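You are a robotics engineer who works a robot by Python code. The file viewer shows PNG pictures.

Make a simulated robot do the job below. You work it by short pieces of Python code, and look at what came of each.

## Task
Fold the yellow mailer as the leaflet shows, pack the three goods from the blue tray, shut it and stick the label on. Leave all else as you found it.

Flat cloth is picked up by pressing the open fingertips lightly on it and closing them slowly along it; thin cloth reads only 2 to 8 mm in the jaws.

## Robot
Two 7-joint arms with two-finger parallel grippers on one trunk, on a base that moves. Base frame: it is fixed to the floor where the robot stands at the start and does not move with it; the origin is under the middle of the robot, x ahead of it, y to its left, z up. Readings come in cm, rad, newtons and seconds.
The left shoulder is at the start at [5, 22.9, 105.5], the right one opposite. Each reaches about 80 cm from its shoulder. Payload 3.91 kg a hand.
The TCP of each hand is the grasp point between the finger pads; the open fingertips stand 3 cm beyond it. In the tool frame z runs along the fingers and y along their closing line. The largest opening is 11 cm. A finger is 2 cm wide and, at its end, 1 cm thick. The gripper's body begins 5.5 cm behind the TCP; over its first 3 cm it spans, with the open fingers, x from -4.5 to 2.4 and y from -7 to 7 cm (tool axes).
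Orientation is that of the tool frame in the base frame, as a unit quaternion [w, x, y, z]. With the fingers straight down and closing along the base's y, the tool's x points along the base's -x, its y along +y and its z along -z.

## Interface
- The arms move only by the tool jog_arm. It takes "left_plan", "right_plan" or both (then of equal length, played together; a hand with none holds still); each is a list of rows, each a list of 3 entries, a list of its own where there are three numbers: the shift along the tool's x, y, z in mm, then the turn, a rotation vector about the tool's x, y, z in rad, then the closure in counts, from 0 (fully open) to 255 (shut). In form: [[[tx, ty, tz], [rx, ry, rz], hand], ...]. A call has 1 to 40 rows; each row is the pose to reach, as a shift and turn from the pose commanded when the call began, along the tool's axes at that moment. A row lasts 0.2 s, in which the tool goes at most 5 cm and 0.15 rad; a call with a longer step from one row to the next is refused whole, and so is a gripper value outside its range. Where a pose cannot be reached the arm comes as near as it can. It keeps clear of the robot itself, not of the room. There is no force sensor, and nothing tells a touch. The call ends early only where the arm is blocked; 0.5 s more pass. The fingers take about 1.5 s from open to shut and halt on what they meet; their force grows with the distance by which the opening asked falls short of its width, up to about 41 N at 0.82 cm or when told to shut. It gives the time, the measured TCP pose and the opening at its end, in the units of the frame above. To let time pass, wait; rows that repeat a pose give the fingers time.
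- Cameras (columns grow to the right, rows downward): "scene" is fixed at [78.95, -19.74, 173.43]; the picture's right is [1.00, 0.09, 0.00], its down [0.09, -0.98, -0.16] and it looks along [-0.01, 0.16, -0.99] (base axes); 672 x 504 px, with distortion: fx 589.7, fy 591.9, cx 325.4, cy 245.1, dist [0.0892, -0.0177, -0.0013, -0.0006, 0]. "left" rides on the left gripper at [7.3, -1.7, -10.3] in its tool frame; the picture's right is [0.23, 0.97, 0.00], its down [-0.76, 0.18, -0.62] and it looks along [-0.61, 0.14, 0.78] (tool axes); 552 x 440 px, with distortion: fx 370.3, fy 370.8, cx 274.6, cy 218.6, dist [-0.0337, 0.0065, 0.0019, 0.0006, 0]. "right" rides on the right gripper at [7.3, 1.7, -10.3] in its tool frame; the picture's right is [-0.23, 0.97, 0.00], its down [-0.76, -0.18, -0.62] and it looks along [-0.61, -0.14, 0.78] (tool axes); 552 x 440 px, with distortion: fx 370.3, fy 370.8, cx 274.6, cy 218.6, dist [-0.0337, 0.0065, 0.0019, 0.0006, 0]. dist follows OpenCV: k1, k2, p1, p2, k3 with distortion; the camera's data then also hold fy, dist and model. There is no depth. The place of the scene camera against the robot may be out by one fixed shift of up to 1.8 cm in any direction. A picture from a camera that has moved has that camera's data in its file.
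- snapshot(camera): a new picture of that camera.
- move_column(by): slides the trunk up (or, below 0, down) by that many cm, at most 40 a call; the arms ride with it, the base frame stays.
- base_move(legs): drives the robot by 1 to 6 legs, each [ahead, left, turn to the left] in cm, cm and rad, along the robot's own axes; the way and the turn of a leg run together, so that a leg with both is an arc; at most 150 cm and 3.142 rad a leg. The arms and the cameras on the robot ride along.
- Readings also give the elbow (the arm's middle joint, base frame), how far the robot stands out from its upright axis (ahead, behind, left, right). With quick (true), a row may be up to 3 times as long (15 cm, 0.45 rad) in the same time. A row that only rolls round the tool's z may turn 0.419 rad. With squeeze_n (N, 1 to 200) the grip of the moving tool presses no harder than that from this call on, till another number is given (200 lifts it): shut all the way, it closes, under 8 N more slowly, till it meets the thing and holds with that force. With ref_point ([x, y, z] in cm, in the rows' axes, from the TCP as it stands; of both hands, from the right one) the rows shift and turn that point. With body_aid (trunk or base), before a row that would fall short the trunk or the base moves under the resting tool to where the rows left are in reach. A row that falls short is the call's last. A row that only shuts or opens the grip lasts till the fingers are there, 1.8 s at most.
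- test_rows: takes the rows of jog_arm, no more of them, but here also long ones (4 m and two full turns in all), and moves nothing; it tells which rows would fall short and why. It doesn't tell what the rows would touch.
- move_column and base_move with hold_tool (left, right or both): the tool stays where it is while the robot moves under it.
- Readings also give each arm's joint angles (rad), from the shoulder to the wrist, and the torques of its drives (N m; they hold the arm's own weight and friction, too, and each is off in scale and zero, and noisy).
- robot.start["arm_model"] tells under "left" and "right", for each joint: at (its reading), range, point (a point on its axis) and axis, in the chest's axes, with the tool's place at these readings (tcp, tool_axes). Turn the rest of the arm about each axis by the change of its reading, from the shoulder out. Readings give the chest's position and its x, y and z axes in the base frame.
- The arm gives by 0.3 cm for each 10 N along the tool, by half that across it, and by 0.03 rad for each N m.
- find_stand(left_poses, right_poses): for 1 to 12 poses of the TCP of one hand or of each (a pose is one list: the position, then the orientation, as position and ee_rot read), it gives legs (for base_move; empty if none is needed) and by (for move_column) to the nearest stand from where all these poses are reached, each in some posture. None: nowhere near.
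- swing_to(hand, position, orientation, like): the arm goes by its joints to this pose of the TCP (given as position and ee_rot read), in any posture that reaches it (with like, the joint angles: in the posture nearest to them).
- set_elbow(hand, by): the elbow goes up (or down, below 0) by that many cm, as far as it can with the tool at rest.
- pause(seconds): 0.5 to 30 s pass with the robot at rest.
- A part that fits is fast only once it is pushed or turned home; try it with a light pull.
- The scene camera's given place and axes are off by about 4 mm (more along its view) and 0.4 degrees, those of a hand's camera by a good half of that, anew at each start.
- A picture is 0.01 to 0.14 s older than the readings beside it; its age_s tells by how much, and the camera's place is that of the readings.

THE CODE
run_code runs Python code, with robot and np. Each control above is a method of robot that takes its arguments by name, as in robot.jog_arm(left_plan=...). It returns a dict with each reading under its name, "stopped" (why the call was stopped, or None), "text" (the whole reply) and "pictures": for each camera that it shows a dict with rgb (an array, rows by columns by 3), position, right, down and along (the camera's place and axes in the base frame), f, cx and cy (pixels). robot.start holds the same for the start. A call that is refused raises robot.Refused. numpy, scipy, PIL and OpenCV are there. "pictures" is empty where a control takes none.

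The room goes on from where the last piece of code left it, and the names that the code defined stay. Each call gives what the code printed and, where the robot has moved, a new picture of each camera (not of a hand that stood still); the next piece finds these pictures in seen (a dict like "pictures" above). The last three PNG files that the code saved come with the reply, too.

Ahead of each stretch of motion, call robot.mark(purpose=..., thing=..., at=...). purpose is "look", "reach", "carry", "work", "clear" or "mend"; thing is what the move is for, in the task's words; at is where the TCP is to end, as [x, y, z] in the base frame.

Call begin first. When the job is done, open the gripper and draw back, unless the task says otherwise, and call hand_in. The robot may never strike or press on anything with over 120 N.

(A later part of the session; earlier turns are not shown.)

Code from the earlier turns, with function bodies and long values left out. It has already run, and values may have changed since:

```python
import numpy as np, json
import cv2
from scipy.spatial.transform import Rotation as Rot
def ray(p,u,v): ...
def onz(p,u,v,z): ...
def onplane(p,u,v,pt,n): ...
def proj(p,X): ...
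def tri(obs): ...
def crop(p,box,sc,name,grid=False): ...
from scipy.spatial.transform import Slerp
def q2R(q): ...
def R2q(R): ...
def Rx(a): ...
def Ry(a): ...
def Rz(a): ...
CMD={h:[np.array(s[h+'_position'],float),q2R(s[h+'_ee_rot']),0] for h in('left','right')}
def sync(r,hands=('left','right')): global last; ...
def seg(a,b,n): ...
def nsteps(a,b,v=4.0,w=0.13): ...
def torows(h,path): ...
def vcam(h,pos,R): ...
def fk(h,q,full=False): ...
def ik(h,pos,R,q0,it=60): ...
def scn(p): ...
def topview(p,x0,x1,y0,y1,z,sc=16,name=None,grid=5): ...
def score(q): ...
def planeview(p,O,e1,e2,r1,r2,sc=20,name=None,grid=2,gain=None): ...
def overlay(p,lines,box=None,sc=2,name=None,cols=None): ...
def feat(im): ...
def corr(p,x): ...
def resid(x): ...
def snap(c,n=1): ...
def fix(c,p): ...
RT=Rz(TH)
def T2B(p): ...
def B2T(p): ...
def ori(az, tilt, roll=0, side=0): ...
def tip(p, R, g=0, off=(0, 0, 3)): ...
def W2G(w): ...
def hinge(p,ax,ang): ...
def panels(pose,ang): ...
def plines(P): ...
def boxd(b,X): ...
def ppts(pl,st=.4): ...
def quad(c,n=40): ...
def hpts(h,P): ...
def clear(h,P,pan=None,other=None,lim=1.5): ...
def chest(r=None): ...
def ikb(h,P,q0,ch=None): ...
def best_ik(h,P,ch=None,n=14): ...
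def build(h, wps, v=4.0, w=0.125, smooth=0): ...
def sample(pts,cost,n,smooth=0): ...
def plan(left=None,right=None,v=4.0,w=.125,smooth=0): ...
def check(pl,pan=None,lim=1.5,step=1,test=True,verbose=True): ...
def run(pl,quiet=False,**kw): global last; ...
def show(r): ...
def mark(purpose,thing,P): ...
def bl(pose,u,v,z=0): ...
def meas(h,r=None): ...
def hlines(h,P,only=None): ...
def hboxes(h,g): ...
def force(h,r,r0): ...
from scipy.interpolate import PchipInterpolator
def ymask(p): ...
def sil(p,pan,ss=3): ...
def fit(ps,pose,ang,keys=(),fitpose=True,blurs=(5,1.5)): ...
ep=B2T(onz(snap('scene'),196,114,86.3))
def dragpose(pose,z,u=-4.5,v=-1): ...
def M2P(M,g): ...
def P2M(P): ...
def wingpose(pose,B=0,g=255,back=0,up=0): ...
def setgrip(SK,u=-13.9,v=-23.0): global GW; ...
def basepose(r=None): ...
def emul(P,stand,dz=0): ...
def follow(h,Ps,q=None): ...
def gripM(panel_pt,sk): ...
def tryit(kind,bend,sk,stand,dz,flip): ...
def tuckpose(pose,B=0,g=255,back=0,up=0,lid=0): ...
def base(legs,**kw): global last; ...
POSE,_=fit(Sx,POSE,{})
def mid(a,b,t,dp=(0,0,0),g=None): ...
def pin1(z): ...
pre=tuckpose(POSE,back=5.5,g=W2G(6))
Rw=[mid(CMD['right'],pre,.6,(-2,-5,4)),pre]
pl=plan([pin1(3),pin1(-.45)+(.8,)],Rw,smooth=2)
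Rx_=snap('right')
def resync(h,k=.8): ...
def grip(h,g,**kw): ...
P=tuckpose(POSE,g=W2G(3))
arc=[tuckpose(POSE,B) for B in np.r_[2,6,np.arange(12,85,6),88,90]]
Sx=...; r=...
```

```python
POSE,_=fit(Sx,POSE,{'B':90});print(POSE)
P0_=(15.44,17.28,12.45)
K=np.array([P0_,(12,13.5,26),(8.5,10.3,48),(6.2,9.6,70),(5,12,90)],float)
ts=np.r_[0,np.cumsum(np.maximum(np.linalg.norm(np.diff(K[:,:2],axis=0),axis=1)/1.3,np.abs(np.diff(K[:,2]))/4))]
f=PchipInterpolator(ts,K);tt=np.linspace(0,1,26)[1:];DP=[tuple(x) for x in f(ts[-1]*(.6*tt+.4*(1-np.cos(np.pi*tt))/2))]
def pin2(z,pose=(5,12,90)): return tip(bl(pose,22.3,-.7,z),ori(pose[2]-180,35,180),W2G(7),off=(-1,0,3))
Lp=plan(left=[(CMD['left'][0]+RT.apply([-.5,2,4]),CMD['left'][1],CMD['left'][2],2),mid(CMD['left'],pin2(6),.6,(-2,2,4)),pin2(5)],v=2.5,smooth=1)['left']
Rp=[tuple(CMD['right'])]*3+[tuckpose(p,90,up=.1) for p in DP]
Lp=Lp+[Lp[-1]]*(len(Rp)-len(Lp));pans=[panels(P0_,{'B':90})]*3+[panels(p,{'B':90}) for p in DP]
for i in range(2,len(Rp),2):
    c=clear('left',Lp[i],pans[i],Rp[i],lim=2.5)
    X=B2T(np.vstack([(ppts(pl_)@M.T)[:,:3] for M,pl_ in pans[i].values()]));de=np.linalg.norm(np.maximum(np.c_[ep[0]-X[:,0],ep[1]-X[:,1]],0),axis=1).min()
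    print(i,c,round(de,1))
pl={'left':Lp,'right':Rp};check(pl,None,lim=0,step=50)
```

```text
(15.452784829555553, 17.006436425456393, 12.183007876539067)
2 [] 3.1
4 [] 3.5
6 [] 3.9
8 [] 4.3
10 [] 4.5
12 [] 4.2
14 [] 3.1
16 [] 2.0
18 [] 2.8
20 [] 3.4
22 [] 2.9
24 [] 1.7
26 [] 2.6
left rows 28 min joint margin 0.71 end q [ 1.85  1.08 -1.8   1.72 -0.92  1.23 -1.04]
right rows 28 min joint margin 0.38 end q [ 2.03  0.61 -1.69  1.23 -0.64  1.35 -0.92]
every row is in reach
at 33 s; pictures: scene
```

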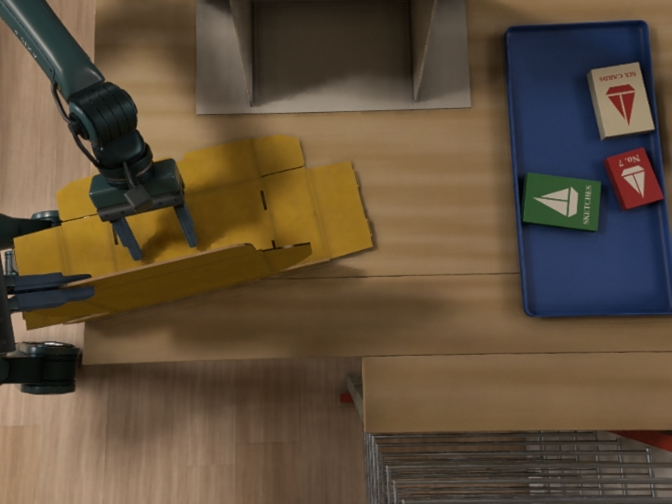

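```python
mark('carry','yellow mailer',Rp[-1]);r=run(pl,squeeze_n=200)
Sx=snap('scene');PO2,A_=fit(Sx,(5,12,90),{'B':90},('B','lid','tuck'));print(PO2,A_)
overlay(Sx,plines(panels(PO2,A_)),(0,60,260,480),2.5,'a.png');
Lx=snap('left');overlay(Lx,plines(panels(PO2,A_)),None,2,'b.png');
```

```text
t 39.3 stopped None chest [1.65, -17.32, 105.42]
left tipT [ 5.62 33.37  5.86] errT [-0.08 -0.11  0.29] 0.004 w 7.01 q [ 1.84  1.08 -1.78  1.71 -0.93  1.24 -1.03] tau [7.71, -2.25, 8.68, -1.25, 0.59, -0.15, -0.05]
right tipT [12.56  4.95 23.85] errT [0.03 0.15 0.15] 0.007 w 0.2 q [ 2.02  0.6  -1.66  1.21 -0.65  1.36 -0.91] tau [15.01, -3.05, 5.03, -1.15, 0.3, -0.13, -0.03]
(2.2944155637367256, 12.054915075104248, 89.01584803290947) {'B': 72.55942904792735, 'lid': 96.77783342953092, 'tuck': -40.74449850199154}
at 39 s; pictures: scene, right, left, a.png, b.png
```

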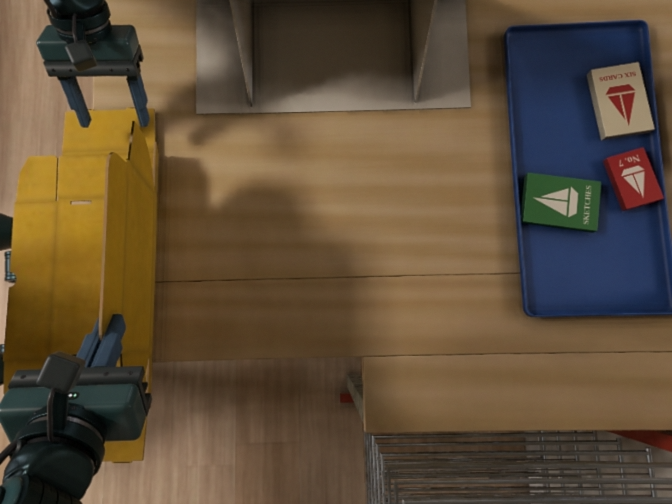

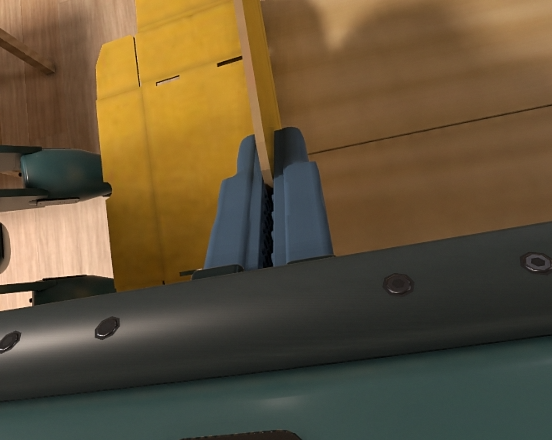

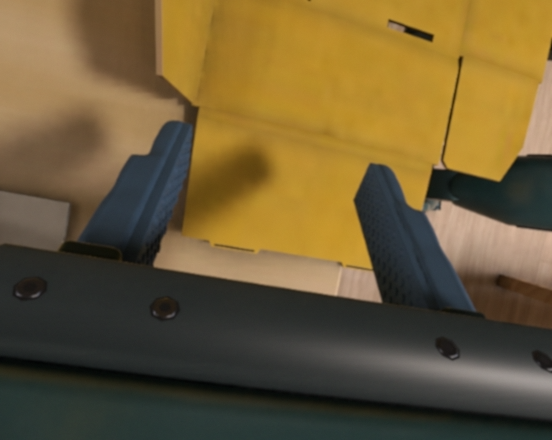

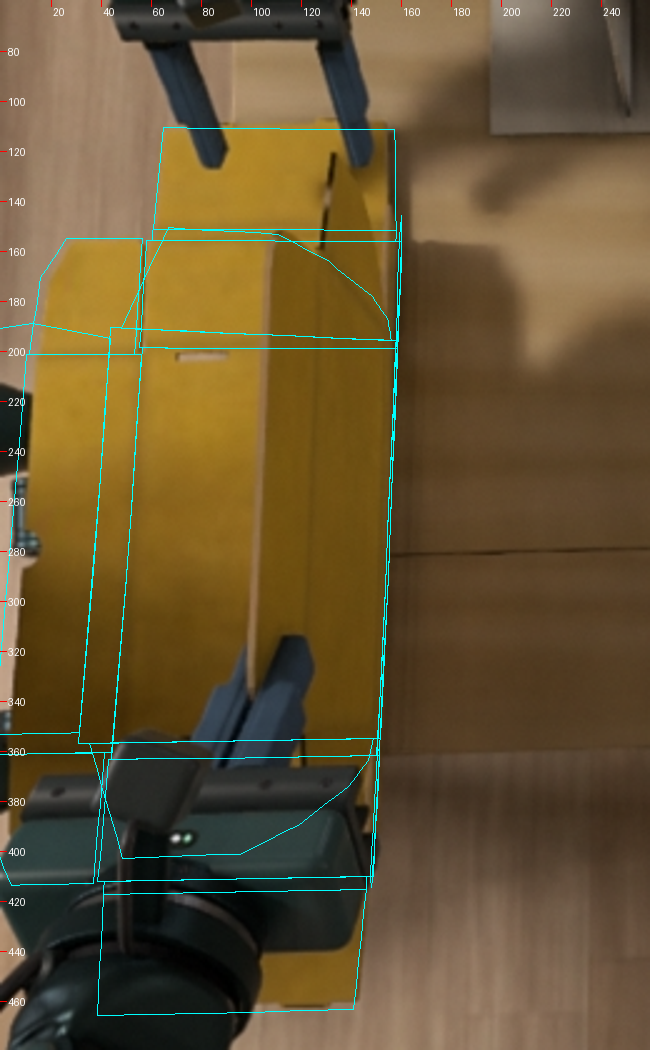

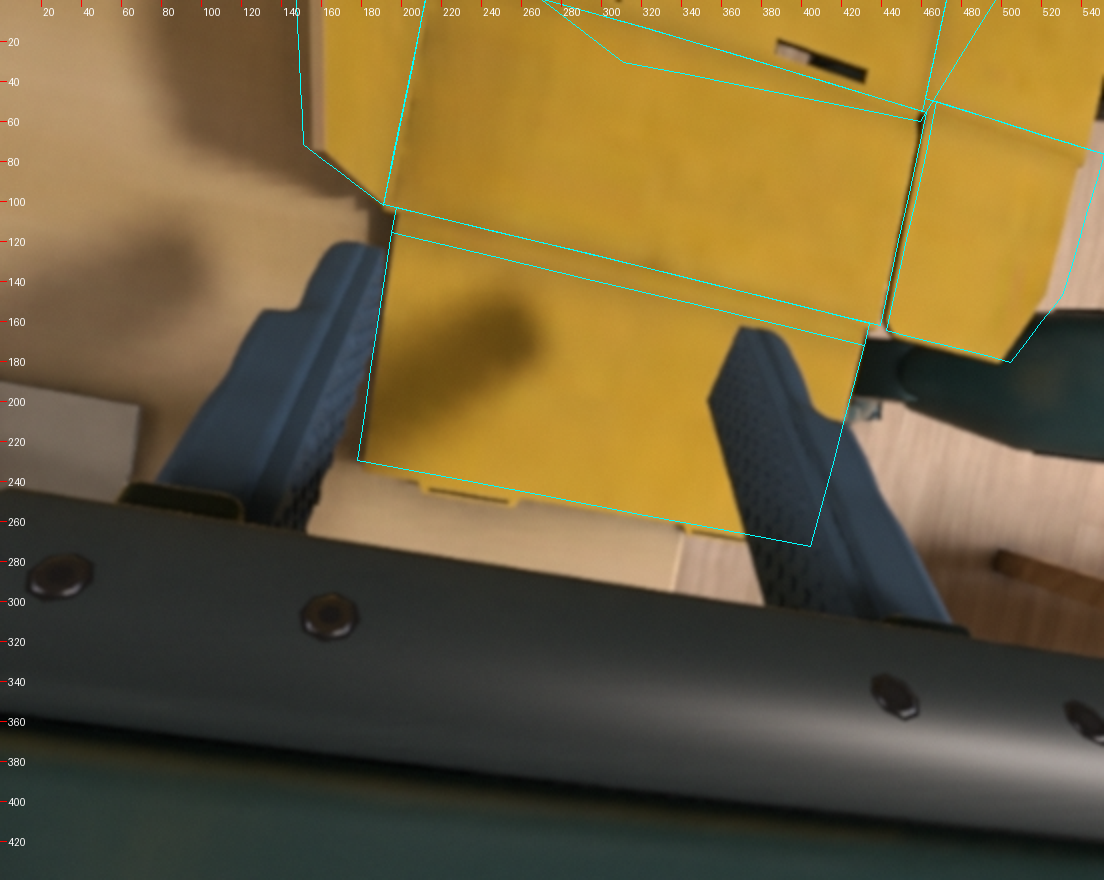

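```python
resync('left')
Pa=tuckpose((8.2,12,90),90,up=0);Pb=tuckpose((8.0,12,90),90,up=-.55)
mark('carry','yellow mailer',Pb)
r=run(plan(right=[Pa,Pb+(.3,)],v=1))
Sx=snap('scene');Lx=snap('left')
def fit(ps,pose,ang,keys=(),fitpose=True,blurs=(4,1.5),prior=25):
    ps=ps if isinstance(ps,list) else [ps];Ms=[ymask(p) for p in ps];ang=dict(ang)
    x=np.array((list(pose) if fitpose else [])+[ang.get(k,0) for k in keys],float);n0=3 if fitpose else 0;xi=x.copy()
    st=np.array([.15,.15,.4][:n0]+[1.5]*len(keys));pw=np.array([0,0,0][:n0]+[1.5/prior*3]*len(keys))**2
    def un(x):
        a=dict(ang);a.update({k:round(float(v),1) for k,v in zip(keys,x[n0:])});return (tuple(round(float(v),2) for v in x[:3]) if fitpose else pose),a
    for bl_ in blurs:
        def res(x):
            pan=panels(*un(x));return np.concatenate([cv2.GaussianBlur((sil(p,pan)-y)*w,(0,0),bl_)[::2,::2].ravel() for p,(y,w) in zip(ps,Ms)])
        for it in range(8):
            r_=res(x);J=np.stack([(res(x+np.eye(len(x))[i]*st[i])-res(x-np.eye(len(x))[i]*st[i]))/2 for i in range(len(x))],1)
            wt=1/(1+(r_/.5)**2);d=-np.linalg.solve((J.T*wt)@J+np.diag(pw+1e-3),(J.T*wt)@r_+pw*(x-xi)/st);x=x+np.clip(d,-5,5)*st
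            if np.abs(d).max()<.15:break
    return un(x)
PO2,A_=fit([Sx,Lx],(5.2,12,90),{'B':80,'lid':5,'tuck':5},('B','F'));print(PO2,A_)
overlay(Sx,plines(panels(PO2,A_)),(0,60,260,480),2.5,'a.png');overlay(Lx,plines(panels(PO2,A_)),None,2,'b.png');
```

```text
t 40.9 stopped None chest [1.65, -17.33, 105.42]
left tipT [ 5.62 33.37  5.86] errT [-0.02 -0.02  0.06] 0.002 w 7.01 q [ 1.84  1.08 -1.78  1.71 -0.93  1.24 -1.03] tau [7.78, -2.11, 8.34, -0.76, 0.46, -0.22, -0.04]
right tipT [15.62  4.93 23.11] errT [0.09 0.13 0.06] 0.007 w 0.2 q [ 1.98  0.52 -1.66  1.04 -0.66  1.42 -0.98] tau [15.94, -2.12, 4.55, -0.78, 0.4, -0.51, -0.01]
(2.7, 12.07, 90.41) {'B': 71.5, 'lid': 5, 'tuck': 5, 'F': -6.5}
at 41 s; pictures: scene, right, a.png, b.png
```

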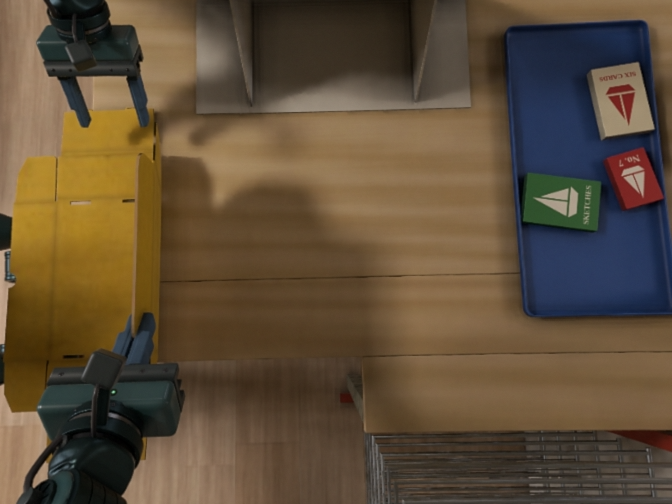

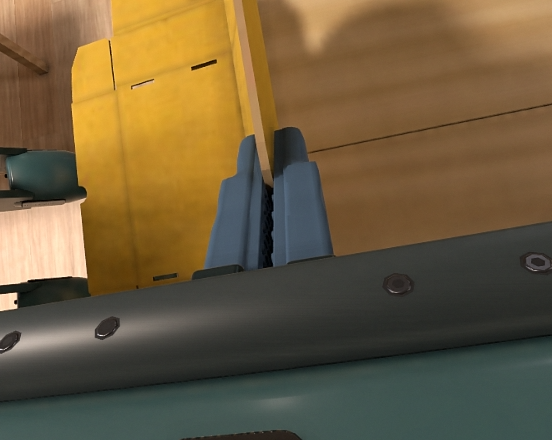

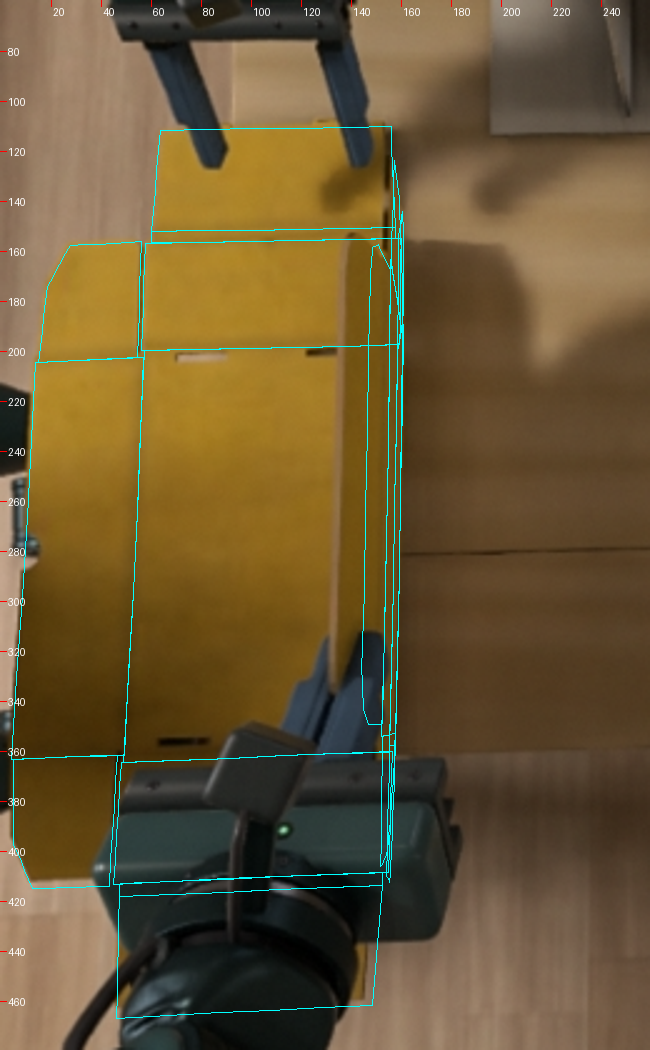

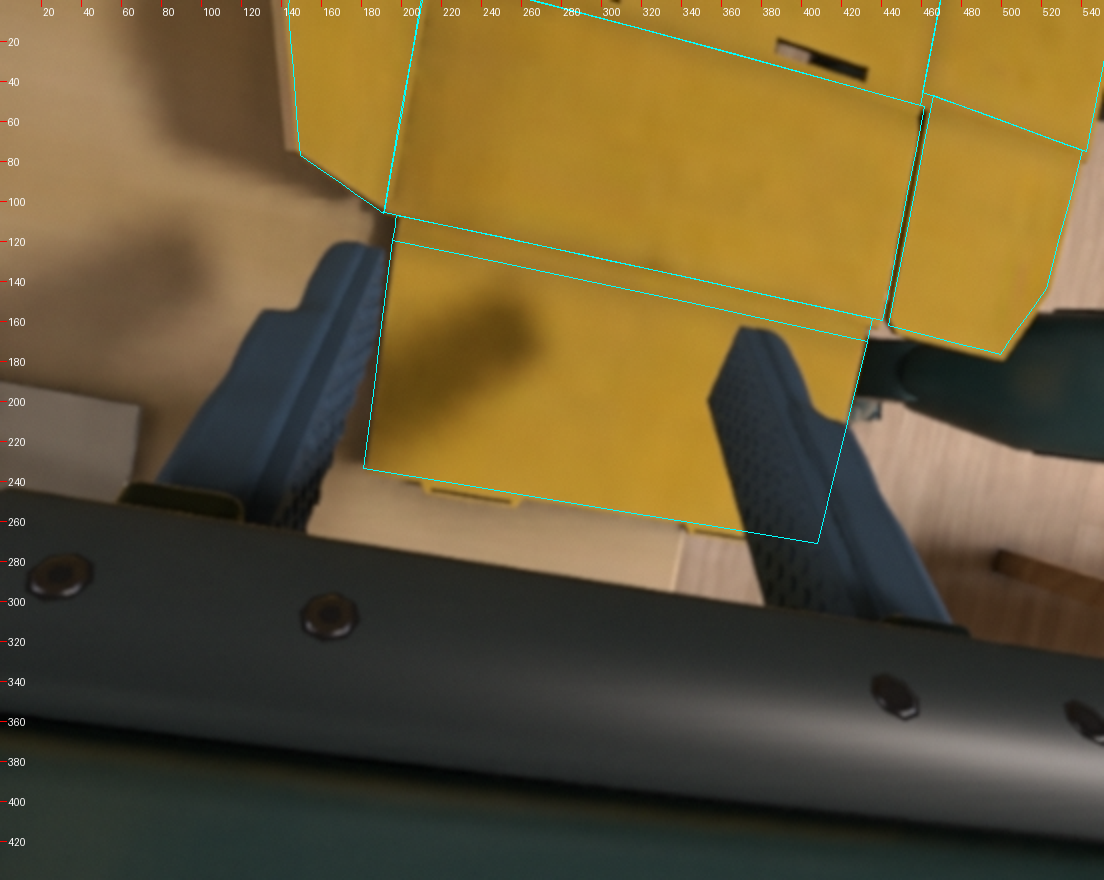

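```python
POSE=(2.65,12.07,90.3)
def pin2(z): return tip(bl(POSE,22.6,-2.3,z),ori(POSE[2]-180,38,180),W2G(5.8),off=(-1,0,3))
GT=gripM([-7.2,-30.6,-.15],-45)
resync('right',.5)
arc=[tuckpose(POSE,B) for B in(80,85,90,95,100,105,110,114,118,119,119,114,108,102,97,95)]
for B in(90,119):print(B,clear('left',pin2(0),panels(POSE,{'B':B}),tuckpose(POSE,B),lim=3),clear('right',tuckpose(POSE,B),panels(POSE,{'B':B}),lim=2))
print(B2T(arc[0][0]),B2T(CMD['right'][0]))
```

```text
90 ['f+/table 0.2', 'f-/table 0.3', 'f+b/table 2.5', 'f-b/table 2.5', 'f-/eBL 2.6', 'f+/oL 2.8', 'f-/oL 2.8', 'f+/sL 2.2', 'f-/sL 2.2', 'f+/iL 0.1', 'f-/iL 0.1', 'f+b/iL 2.3', 'f-b/iL 2.3'] ['f+/lid 1.4', 'f-/lid 1.4', 'f+/tuck 0.1', 'f-/tuck -0.2', 'f+b/tuck 0.1', 'f-b/tuck -0.2']
119 ['f+/table 0.2', 'f-/table 0.3', 'f+b/table 2.5', 'f-b/table 2.5', 'f-/eBL 2.4', 'f+/oL 2.8', 'f-/oL 2.8', 'f+/sL 2.2', 'f-/sL 2.2', 'f+/iL 0.1', 'f-/iL 0.1', 'f+b/iL 2.3', 'f-b/iL 2.3'] ['f+/lid 1.4', 'f-/lid 1.4', 'f+/tuck 0.1', 'f-/tuck -0.2', 'f+b/tuck 0.1', 'f-b/tuck -0.2']
[14.64336466  2.81134956 24.91058536] [15.59555632  2.7445974  25.20066017]
at 41 s; pictures: none, as the robot has not moved
```

```python
mark('reach','yellow mailer side flap',pin2(-.45))
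r=run(plan([pin2(1.5),pin2(-.45)+(.7,)],[tuckpose(POSE,86)],v=2))
arc=[tuckpose(POSE,B) for B in(90,95,100,105,110,114,118,119)]
mark('work','yellow mailer back wall',arc[-1]);r=run({'right':arc})
Sa=snap('scene');La=snap('left')
overlay(Sa,plines(panels(POSE,{'B':119})),(0,60,260,480),2.5,'a.png');overlay(La,plines(panels(POSE,{'B':119})),None,2,'b.png');
```

```text
t 42.3 stopped None chest [1.63, -17.45, 105.57]
left tipT [ 4.82 33.89  0.55] errT [-0.02  0.01  0.37] 0.008 w 5.83 q [ 1.71  1.13 -1.79  1.74 -0.93  1.12 -1.14] tau [4.71, 0.13, 3.89, -1.58, -1.02, 0.08, -0.23]
right tipT [11.88  5.01 23.08] errT [ 0.02  0.1  -0.05] 0.006 w 0.2 q [ 2.01  0.6  -1.68  1.22 -0.62  1.38 -0.88] tau [15.84, -2.78, 6.37, -1.54, 0.98, -0.17, -0.04]
t 44.3 stopped None chest [1.65, -17.43, 105.51]
left tipT [ 4.83 33.9   0.54] errT [-0.02  0.02  0.36] 0.008 w 5.84 q [ 1.7   1.13 -1.79  1.74 -0.93  1.12 -1.14] tau [4.56, -0.27, 3.27, -0.86, -0.92, 0.34, -0.12]
right tipT [-1.3   4.91 20.75] errT [-0.29  0.06  0.38] 0.008 w 0.2 q [ 2.21  1.09 -1.72  2.22 -1.12  0.82 -0.62] tau [6.63, -4.81, 1.69, -1.89, -0.08, 0.29, -0.05]
at 44 s; pictures: scene, right, left, a.png, b.png
```

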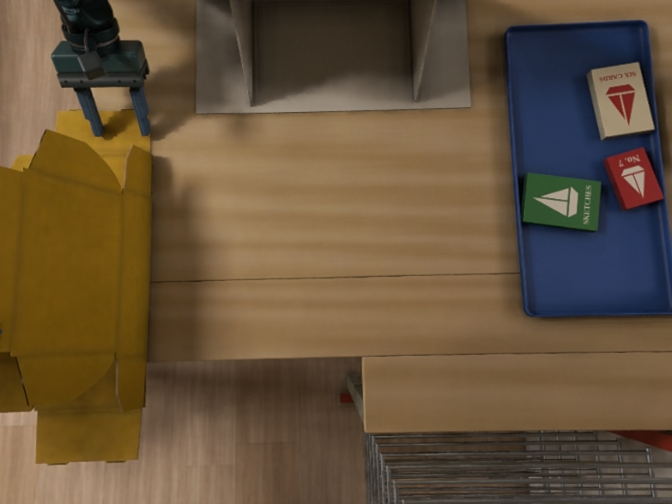

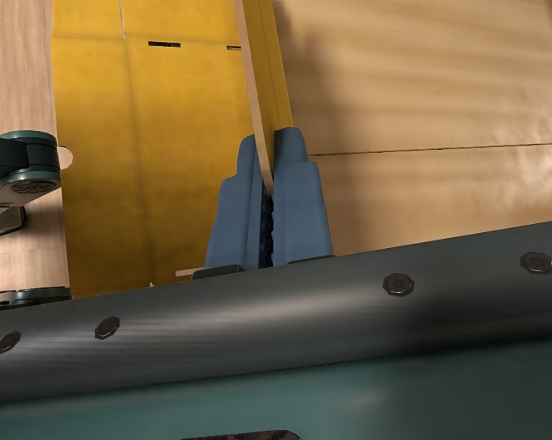

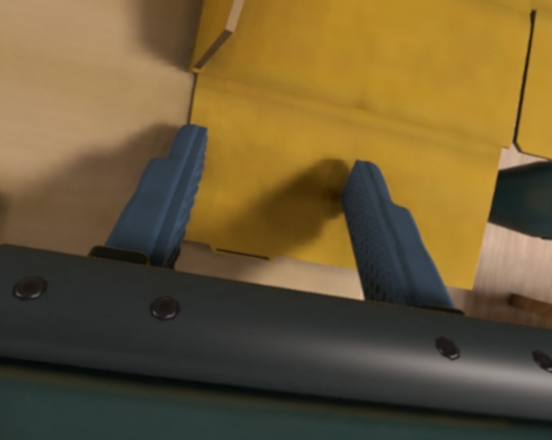

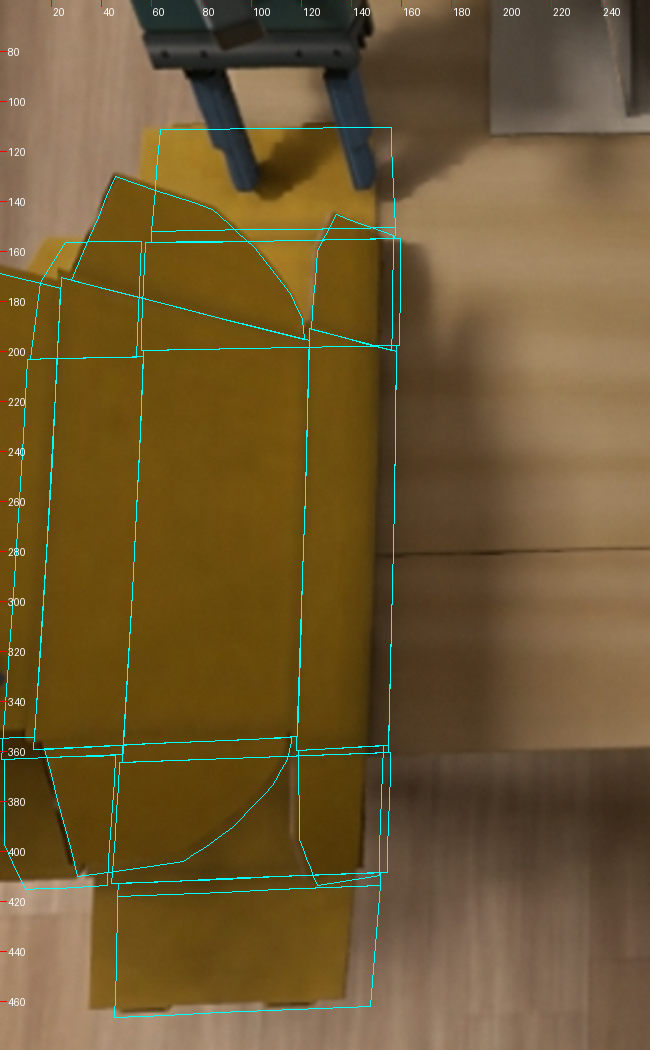

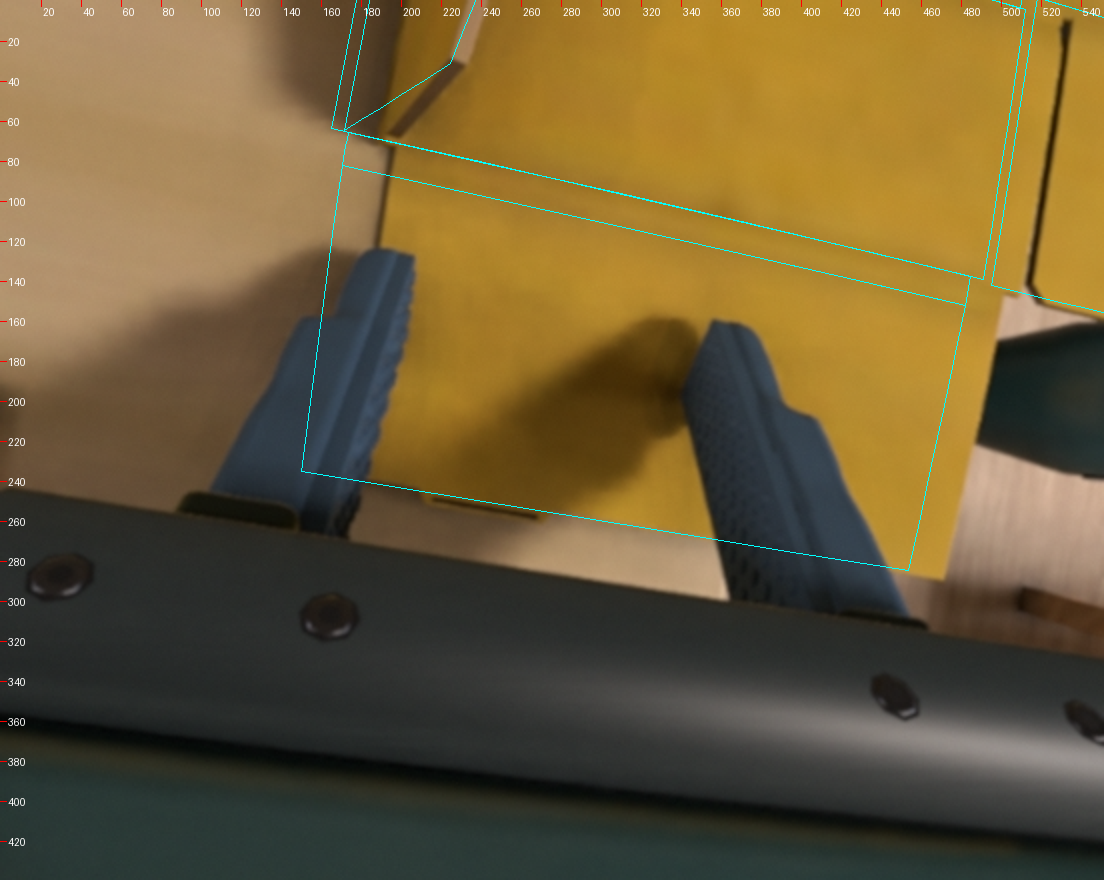

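```python
POSE,A_=fit([Sa,La],(1.5,12.1,90),{'B':111,'lid':8,'tuck':3},('B','lid','F'));print(POSE,A_)
overlay(Sa,plines(panels(POSE,A_)),(0,60,260,480),2.5,'a.png');overlay(La,plines(panels(POSE,A_)),None,2,'b.png');
```

```text
(1.55, 12.06, 89.74) {'B': 110.7, 'lid': 5.8, 'tuck': 3, 'F': -2.1}
at 44 s; pictures: a.png, b.png
```

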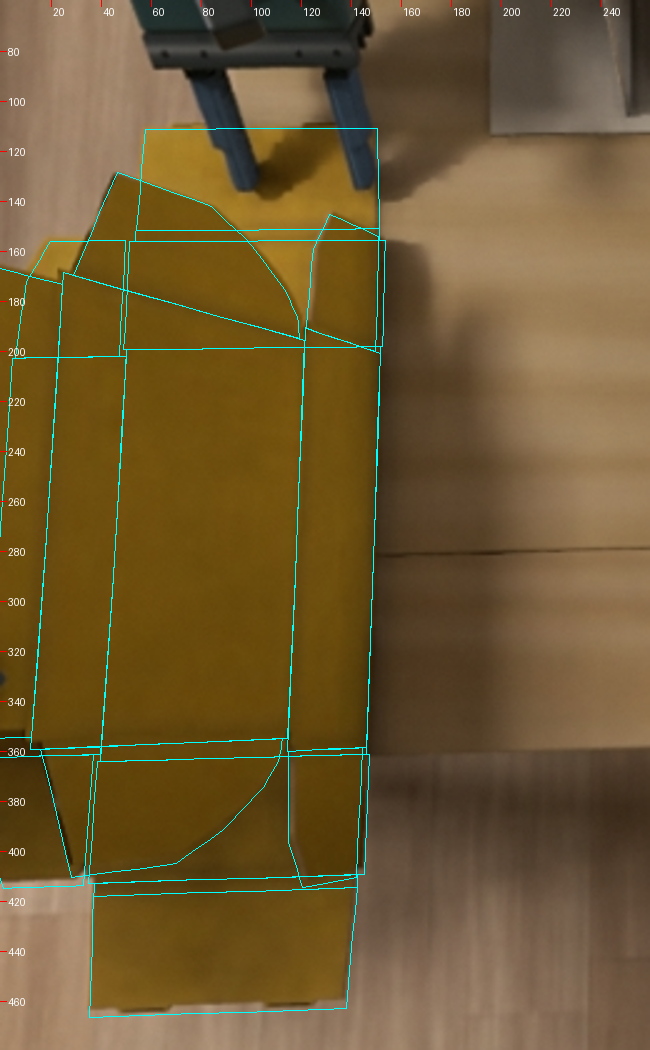

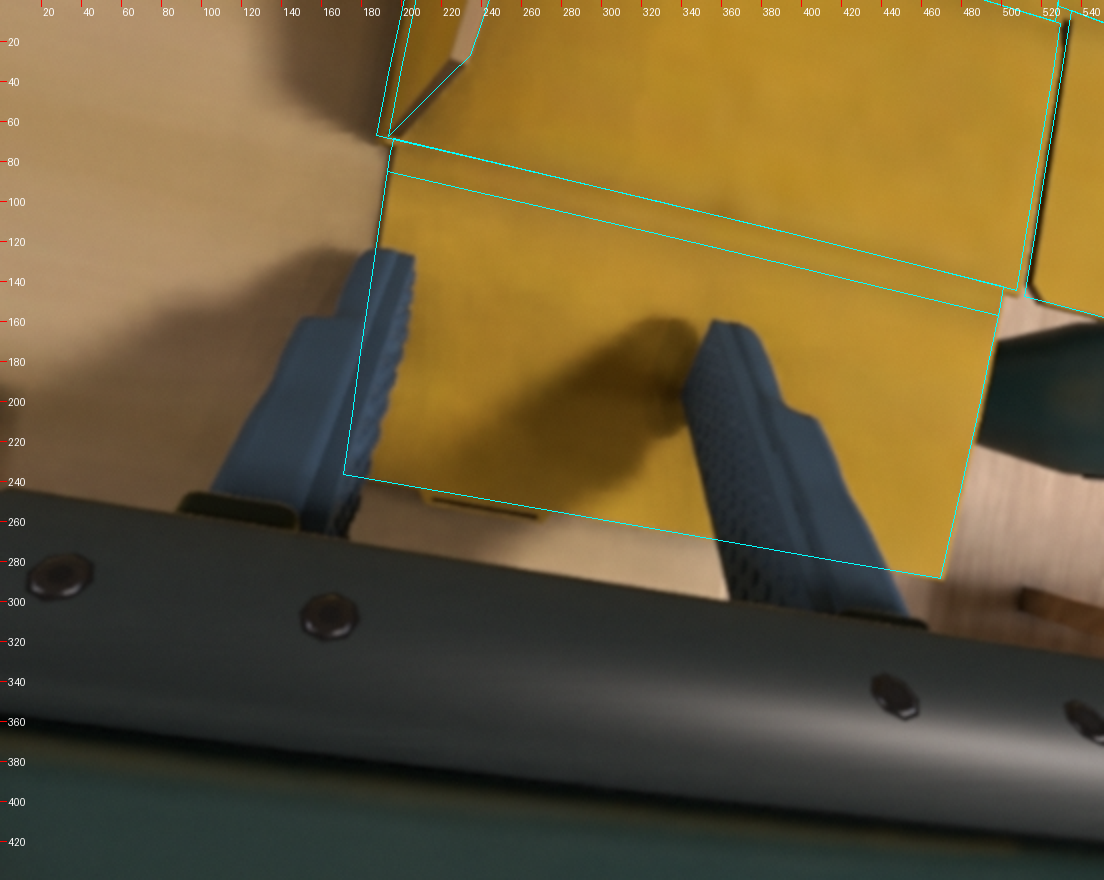

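```python
arc=[tuckpose(POSE,B,g) for B,g in((113,255),(110,215),(106,175),(102,135),(98,95),(94,55),(90,15),(87,0),(86,0),(86,0))]
mark('clear','yellow mailer back wall',arc[-1]);r=run({'right':arc})
Sa=snap('scene');La=snap('left');Ra_=snap('right')
_,A_=fit([Sa,La],POSE,{'B':85,'lid':0,'tuck':0},('B','lid','tuck'),fitpose=False);print(POSE,A_)
overlay(Sa,plines(panels(POSE,A_)),(0,60,260,480),2.5,'a.png');overlay(La,plines(panels(POSE,A_)),None,2,'b.png');overlay(Ra_,plines(panels(POSE,A_)),None,2,'c.png');
```

```text
t 47.0 stopped None chest [1.59, -17.39, 105.5]
left tipT [ 4.83 33.9   0.54] errT [-0.02  0.02  0.36] 0.008 w 5.84 q [ 1.7   1.13 -1.79  1.74 -0.93  1.12 -1.14] tau [5.38, -0.32, 3.54, -0.74, -1.05, 0.02, -0.11]
right tipT [10.55  4.98 23.1 ] errT [-0.13  0.17 -0.02] 0.005 w 10.99 q [ 2.02  0.64 -1.68  1.29 -0.63  1.36 -0.85] tau [14.5, -3.49, 5.38, -1.21, 0.61, -0.51, 0.06]
(1.55, 12.06, 89.74) {'B': 72.2, 'lid': 0.1, 'tuck': 1.0}
at 47 s; pictures: scene, right, a.png, b.png, c.png
```

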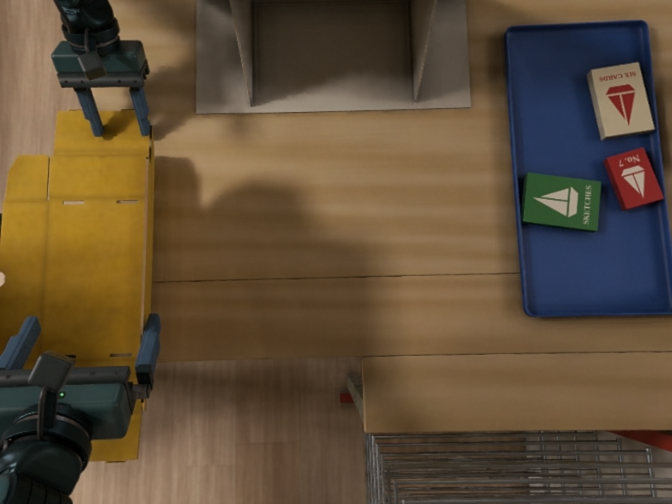

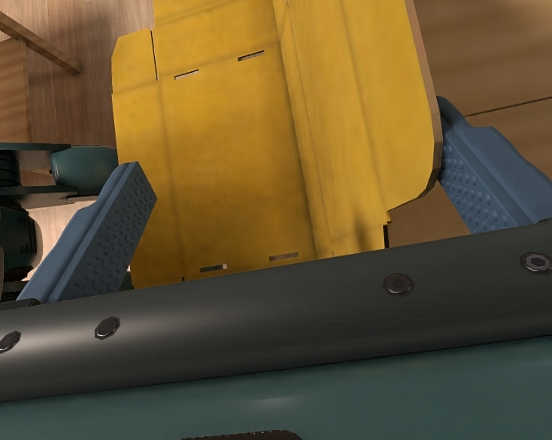

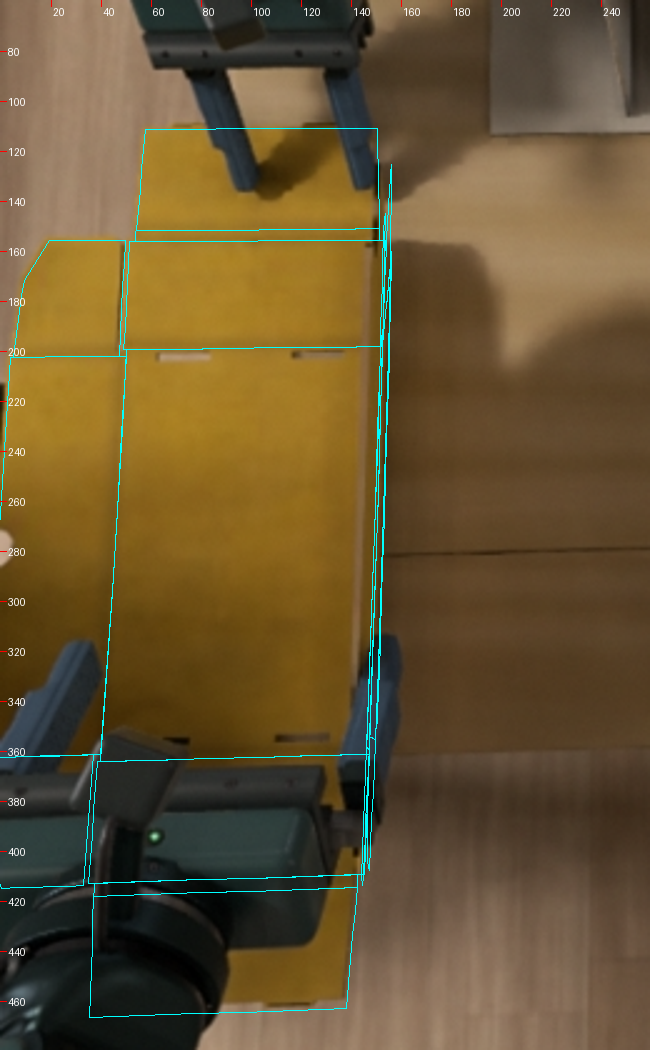

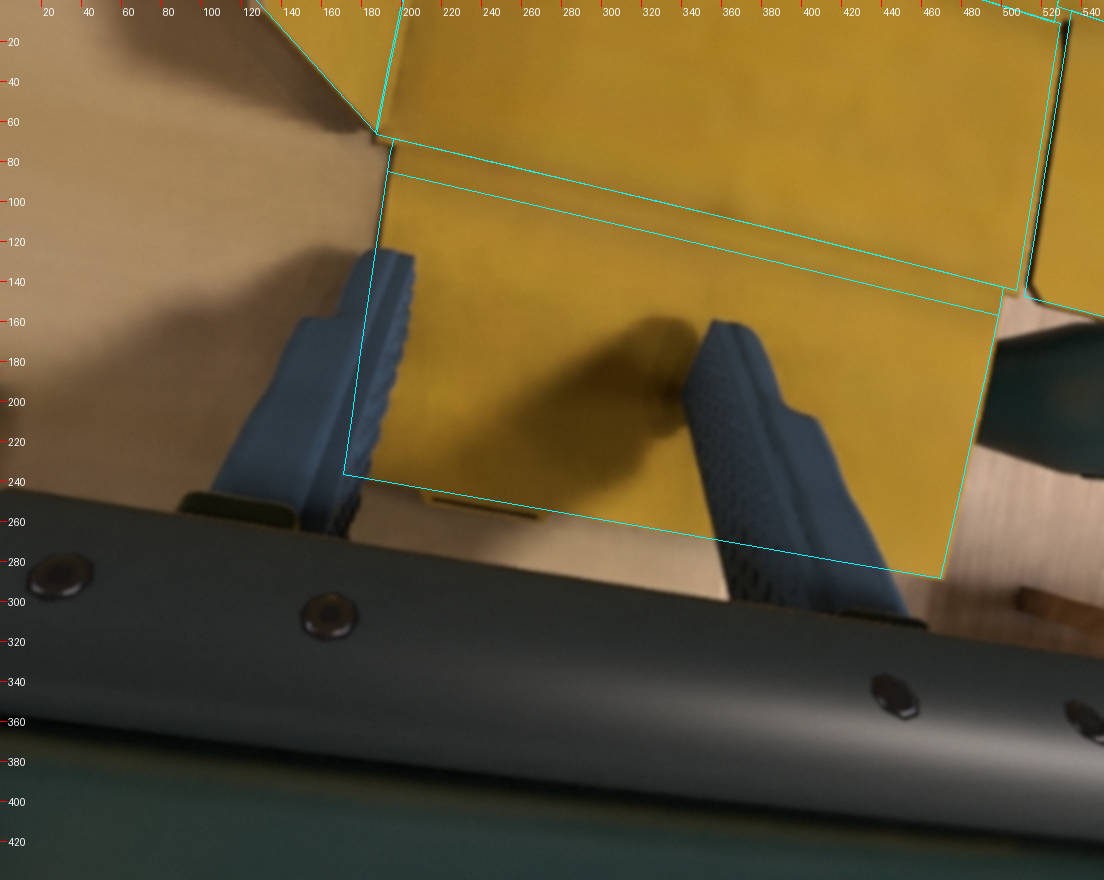

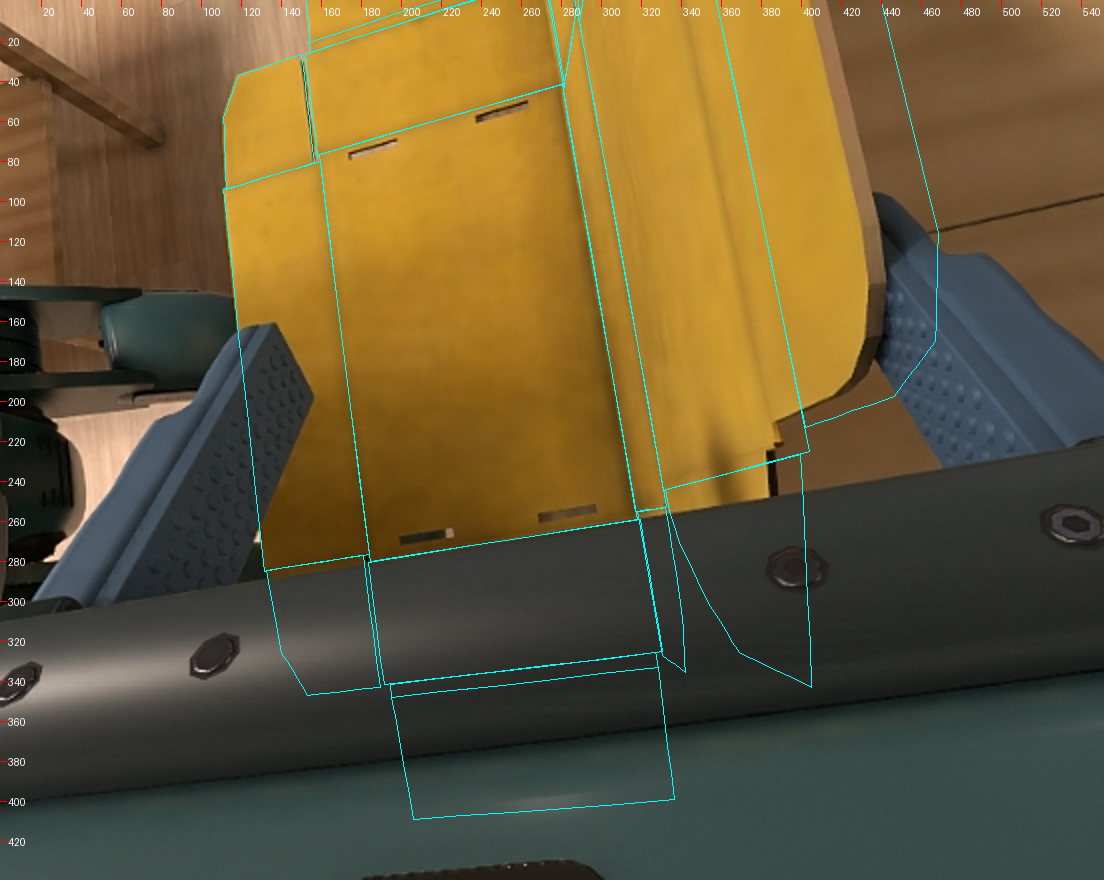

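```python
def forkpose(B,sk,g,v=-31.3,u=-7.4):
    return M2P(panels(POSE,{'B':B})['tuck'][0]@gripM([u,v,-.15],sk),g)
Bs=np.r_[88,92,97,103,109,115,121,127,133,139,144,148,149]
arc=[forkpose(B,np.interp(B,[86,110,149],[-45,-36,-14]),np.interp(B,[86,115],[0,W2G(1.3)]),v=np.interp(B,[86,149],[-30.7,-31.2])) for B in Bs]
check({'right':arc},lambda i:panels(POSE,{'B':Bs[i]}),lim=1.0)
print([round((a[1].inv()*b[1]).magnitude(),3) for a,b in zip([CMD['right']]+arc,arc)])
print(clear('left',CMD['left'],panels(POSE,{'B':149}),lim=2))
```

```text
right 5 ['f+/tuck 0.9', 'f-/tuck 0.6', 'f+b/tuck 0.9', 'f-b/tuck 0.6']
right 6 ['f+/tuck 0.9', 'f-/tuck 0.6', 'f+b/tuck 0.9', 'f-b/tuck 0.6']
right 7 ['f+/tuck 0.9', 'f-/tuck 0.6', 'f+b/tuck 0.9', 'f-b/tuck 0.6']
right 8 ['f+/tuck 0.9', 'f-/tuck 0.6', 'f+b/tuck 0.9', 'f-b/tuck 0.6']
right 9 ik err 0.043 [ 1.74  1.47 -1.69  2.48 -0.63  0.39 -1.8 ]
right 9 ['f+/tuck 0.9', 'f-/tuck 0.6', 'f+b/tuck 0.9', 'f-b/tuck 0.6']
right 10 ik err 0.064 [ 1.66  1.49 -1.73  2.48 -0.39  0.38 -2.24]
right 10 ['f+/tuck 0.9', 'f-/tuck 0.6', 'f+b/tuck 0.9', 'f-b/tuck 0.6']
right 11 ik err 0.069 [ 1.6   1.5  -1.78  2.48 -0.21  0.39 -2.58]
right 11 ['f+/tuck 0.9', 'f-/tuck 0.6', 'f+b/tuck 0.9', 'f-b/tuck 0.6']
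right 12 ik err 0.068 [ 1.6   1.51 -1.81  2.48 -0.16  0.4  -2.66]
right 12 ['f+/tuck 0.9', 'f-/tuck 0.6', 'f+b/tuck 0.9', 'f-b/tuck 0.6']
right rows 13 min joint margin 0.03 end q [ 1.6   1.51 -1.81  2.48 -0.16  0.4  -2.66]
right hand would fall short: row 10, 11, 12, 13 (row 10: joint 4 at its end (1 is at the shoulder); short by 1.4 cm and 0.052 rad; the last pose is in reach with the trunk moved by 10.0 cm; with body_aid the robot looks for a place from which the rows are in reach)
[0.037, 0.075, 0.093, 0.112, 0.112, 0.119, 0.12, 0.12, 0.12, 0.12, 0.1, 0.08, 0.02]
['f+/table -0.1', 'f-/table -0.1', 'f+/sL 1.9', 'f-/sL 2.0', 'f+/iL -0.3', 'f-/iL -0.2', 'f+b/iL 1.9', 'f-b/iL 1.9']
at 47 s; pictures: scene
```

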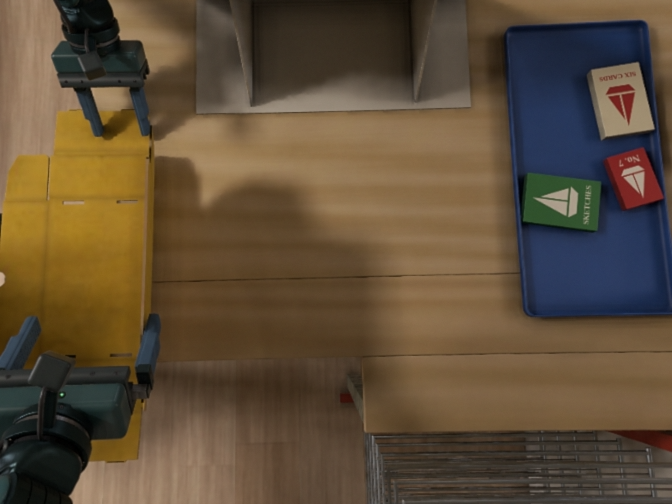

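```python
mark('work','yellow mailer back wall',arc[-1])
keep={h:list(CMD[h]) for h in CMD}
r=robot.base_move(legs=[[-6,0,0]],hold_tool='both');last=r;show(r);print(r['robot x, y, heading']);print(r['text'][:400])
Sa=snap('scene');La=snap('left')
print(fit([Sa,La],POSE,{'B':72,'lid':1,'tuck':5},('B',)))
```

```text
t 48.9 stopped None chest [-4.26, -17.97, 105.4]
left tipT [ 4.85 33.91  0.53] errT [0.01 0.03 0.36] 0.006 w 5.83 q [ 1.68  0.96 -1.78  1.46 -0.86  1.18 -1.24] tau [6.5, 0.16, 3.89, -1.03, -0.81, -0.07, -0.15]
right tipT [10.68  5.01 23.03] errT [-0.    0.2  -0.09] 0.005 w 10.99 q [ 1.97  0.44 -1.69  0.89 -0.61  1.5  -1.01] tau [17.38, -1.64, 4.46, -0.54, 0.6, -0.32, 0.07]
[-4.07, -18.02, 0.109]
time_s: 48.9
left_position: [44.48, 10.48, 89.19]
left_ee_rot: [0.217, 0.703, -0.631, 0.245]
left_width: 5.83
left_joint angles: [1.684, 0.958, -1.782, 1.461, -0.862, 1.182, -1.243]
left_joint torques: [6.5, 0.16, 3.89, -1.03, -0.81, -0.07, -0.15]
left_elbow: [15.07, 31.97, 107.35]
right_position: [53.95, -21.56, 111.46]
right_ee_rot: [-0.304, 0.628, 0.678, 0.231]
right_width: 10.99
right_joint an
((1.43, 12.01, 89.21), {'B': 71.4, 'lid': 1, 'tuck': 5})
at 49 s; pictures: scene
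```

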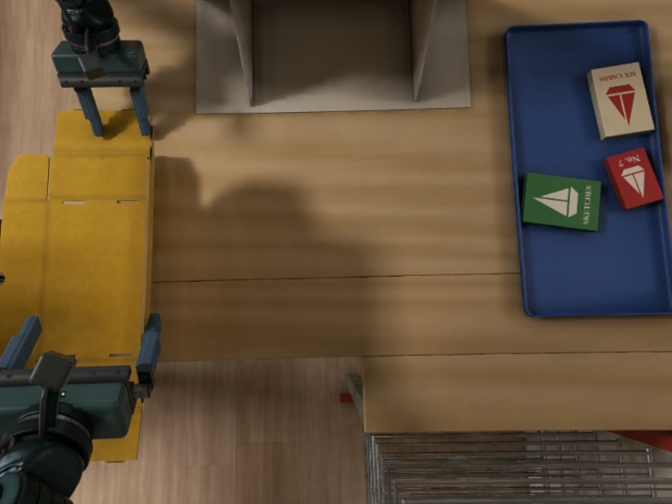

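```python
POSE=(1.45,12.03,89.4)
arc=[forkpose(B,np.interp(B,[86,110,149],[-45,-38,-20]),np.interp(B,[86,115],[0,W2G(1.3)]),v=np.interp(B,[86,149],[-30.7,-31.2])) for B in Bs]
t=robot.test_rows(right_plan=torows('right',arc))['text'];print(t)
if 'every row' in t:
    mark('work','yellow mailer back wall',arc[-1]);r=run({'right':arc})
    Sa=snap('scene');La=snap('left')
    PO2,A_=fit([Sa,La],POSE,{'B':141,'lid':7,'tuck':5},('B','lid'));print(PO2,A_)
    overlay(Sa,plines(panels(PO2,A_)),(0,60,260,480),2.5,'a.png');overlay(La,plines(panels(PO2,A_)),None,2,'b.png');
```

```text
every row is in reach
t 52.0 stopped None chest [-4.41, -18.21, 105.37]
left tipT [ 4.82 33.81  1.04] errT [-0.01 -0.05  0.85] 0.015 w 5.86 q [ 1.69  0.96 -1.78  1.46 -0.85  1.19 -1.24] tau [6.73, 0.29, 3.42, -2.45, -1.47, -0.38, -0.27]
right tipT [-11.77   4.99  12.52] errT [-0.23  0.22  0.09] 0.017 w 1.47 q [ 1.37  1.42 -1.5   2.46 -0.6   0.23 -2.16] tau [5.45, 1.04, 3.89, -0.29, -0.18, -0.27, -0.11]
(-3.1, 13.08, 79.44) {'B': 137.9, 'lid': 1.6, 'tuck': 5}
at 52 s; pictures: scene, right, left, a.png, b.png
```

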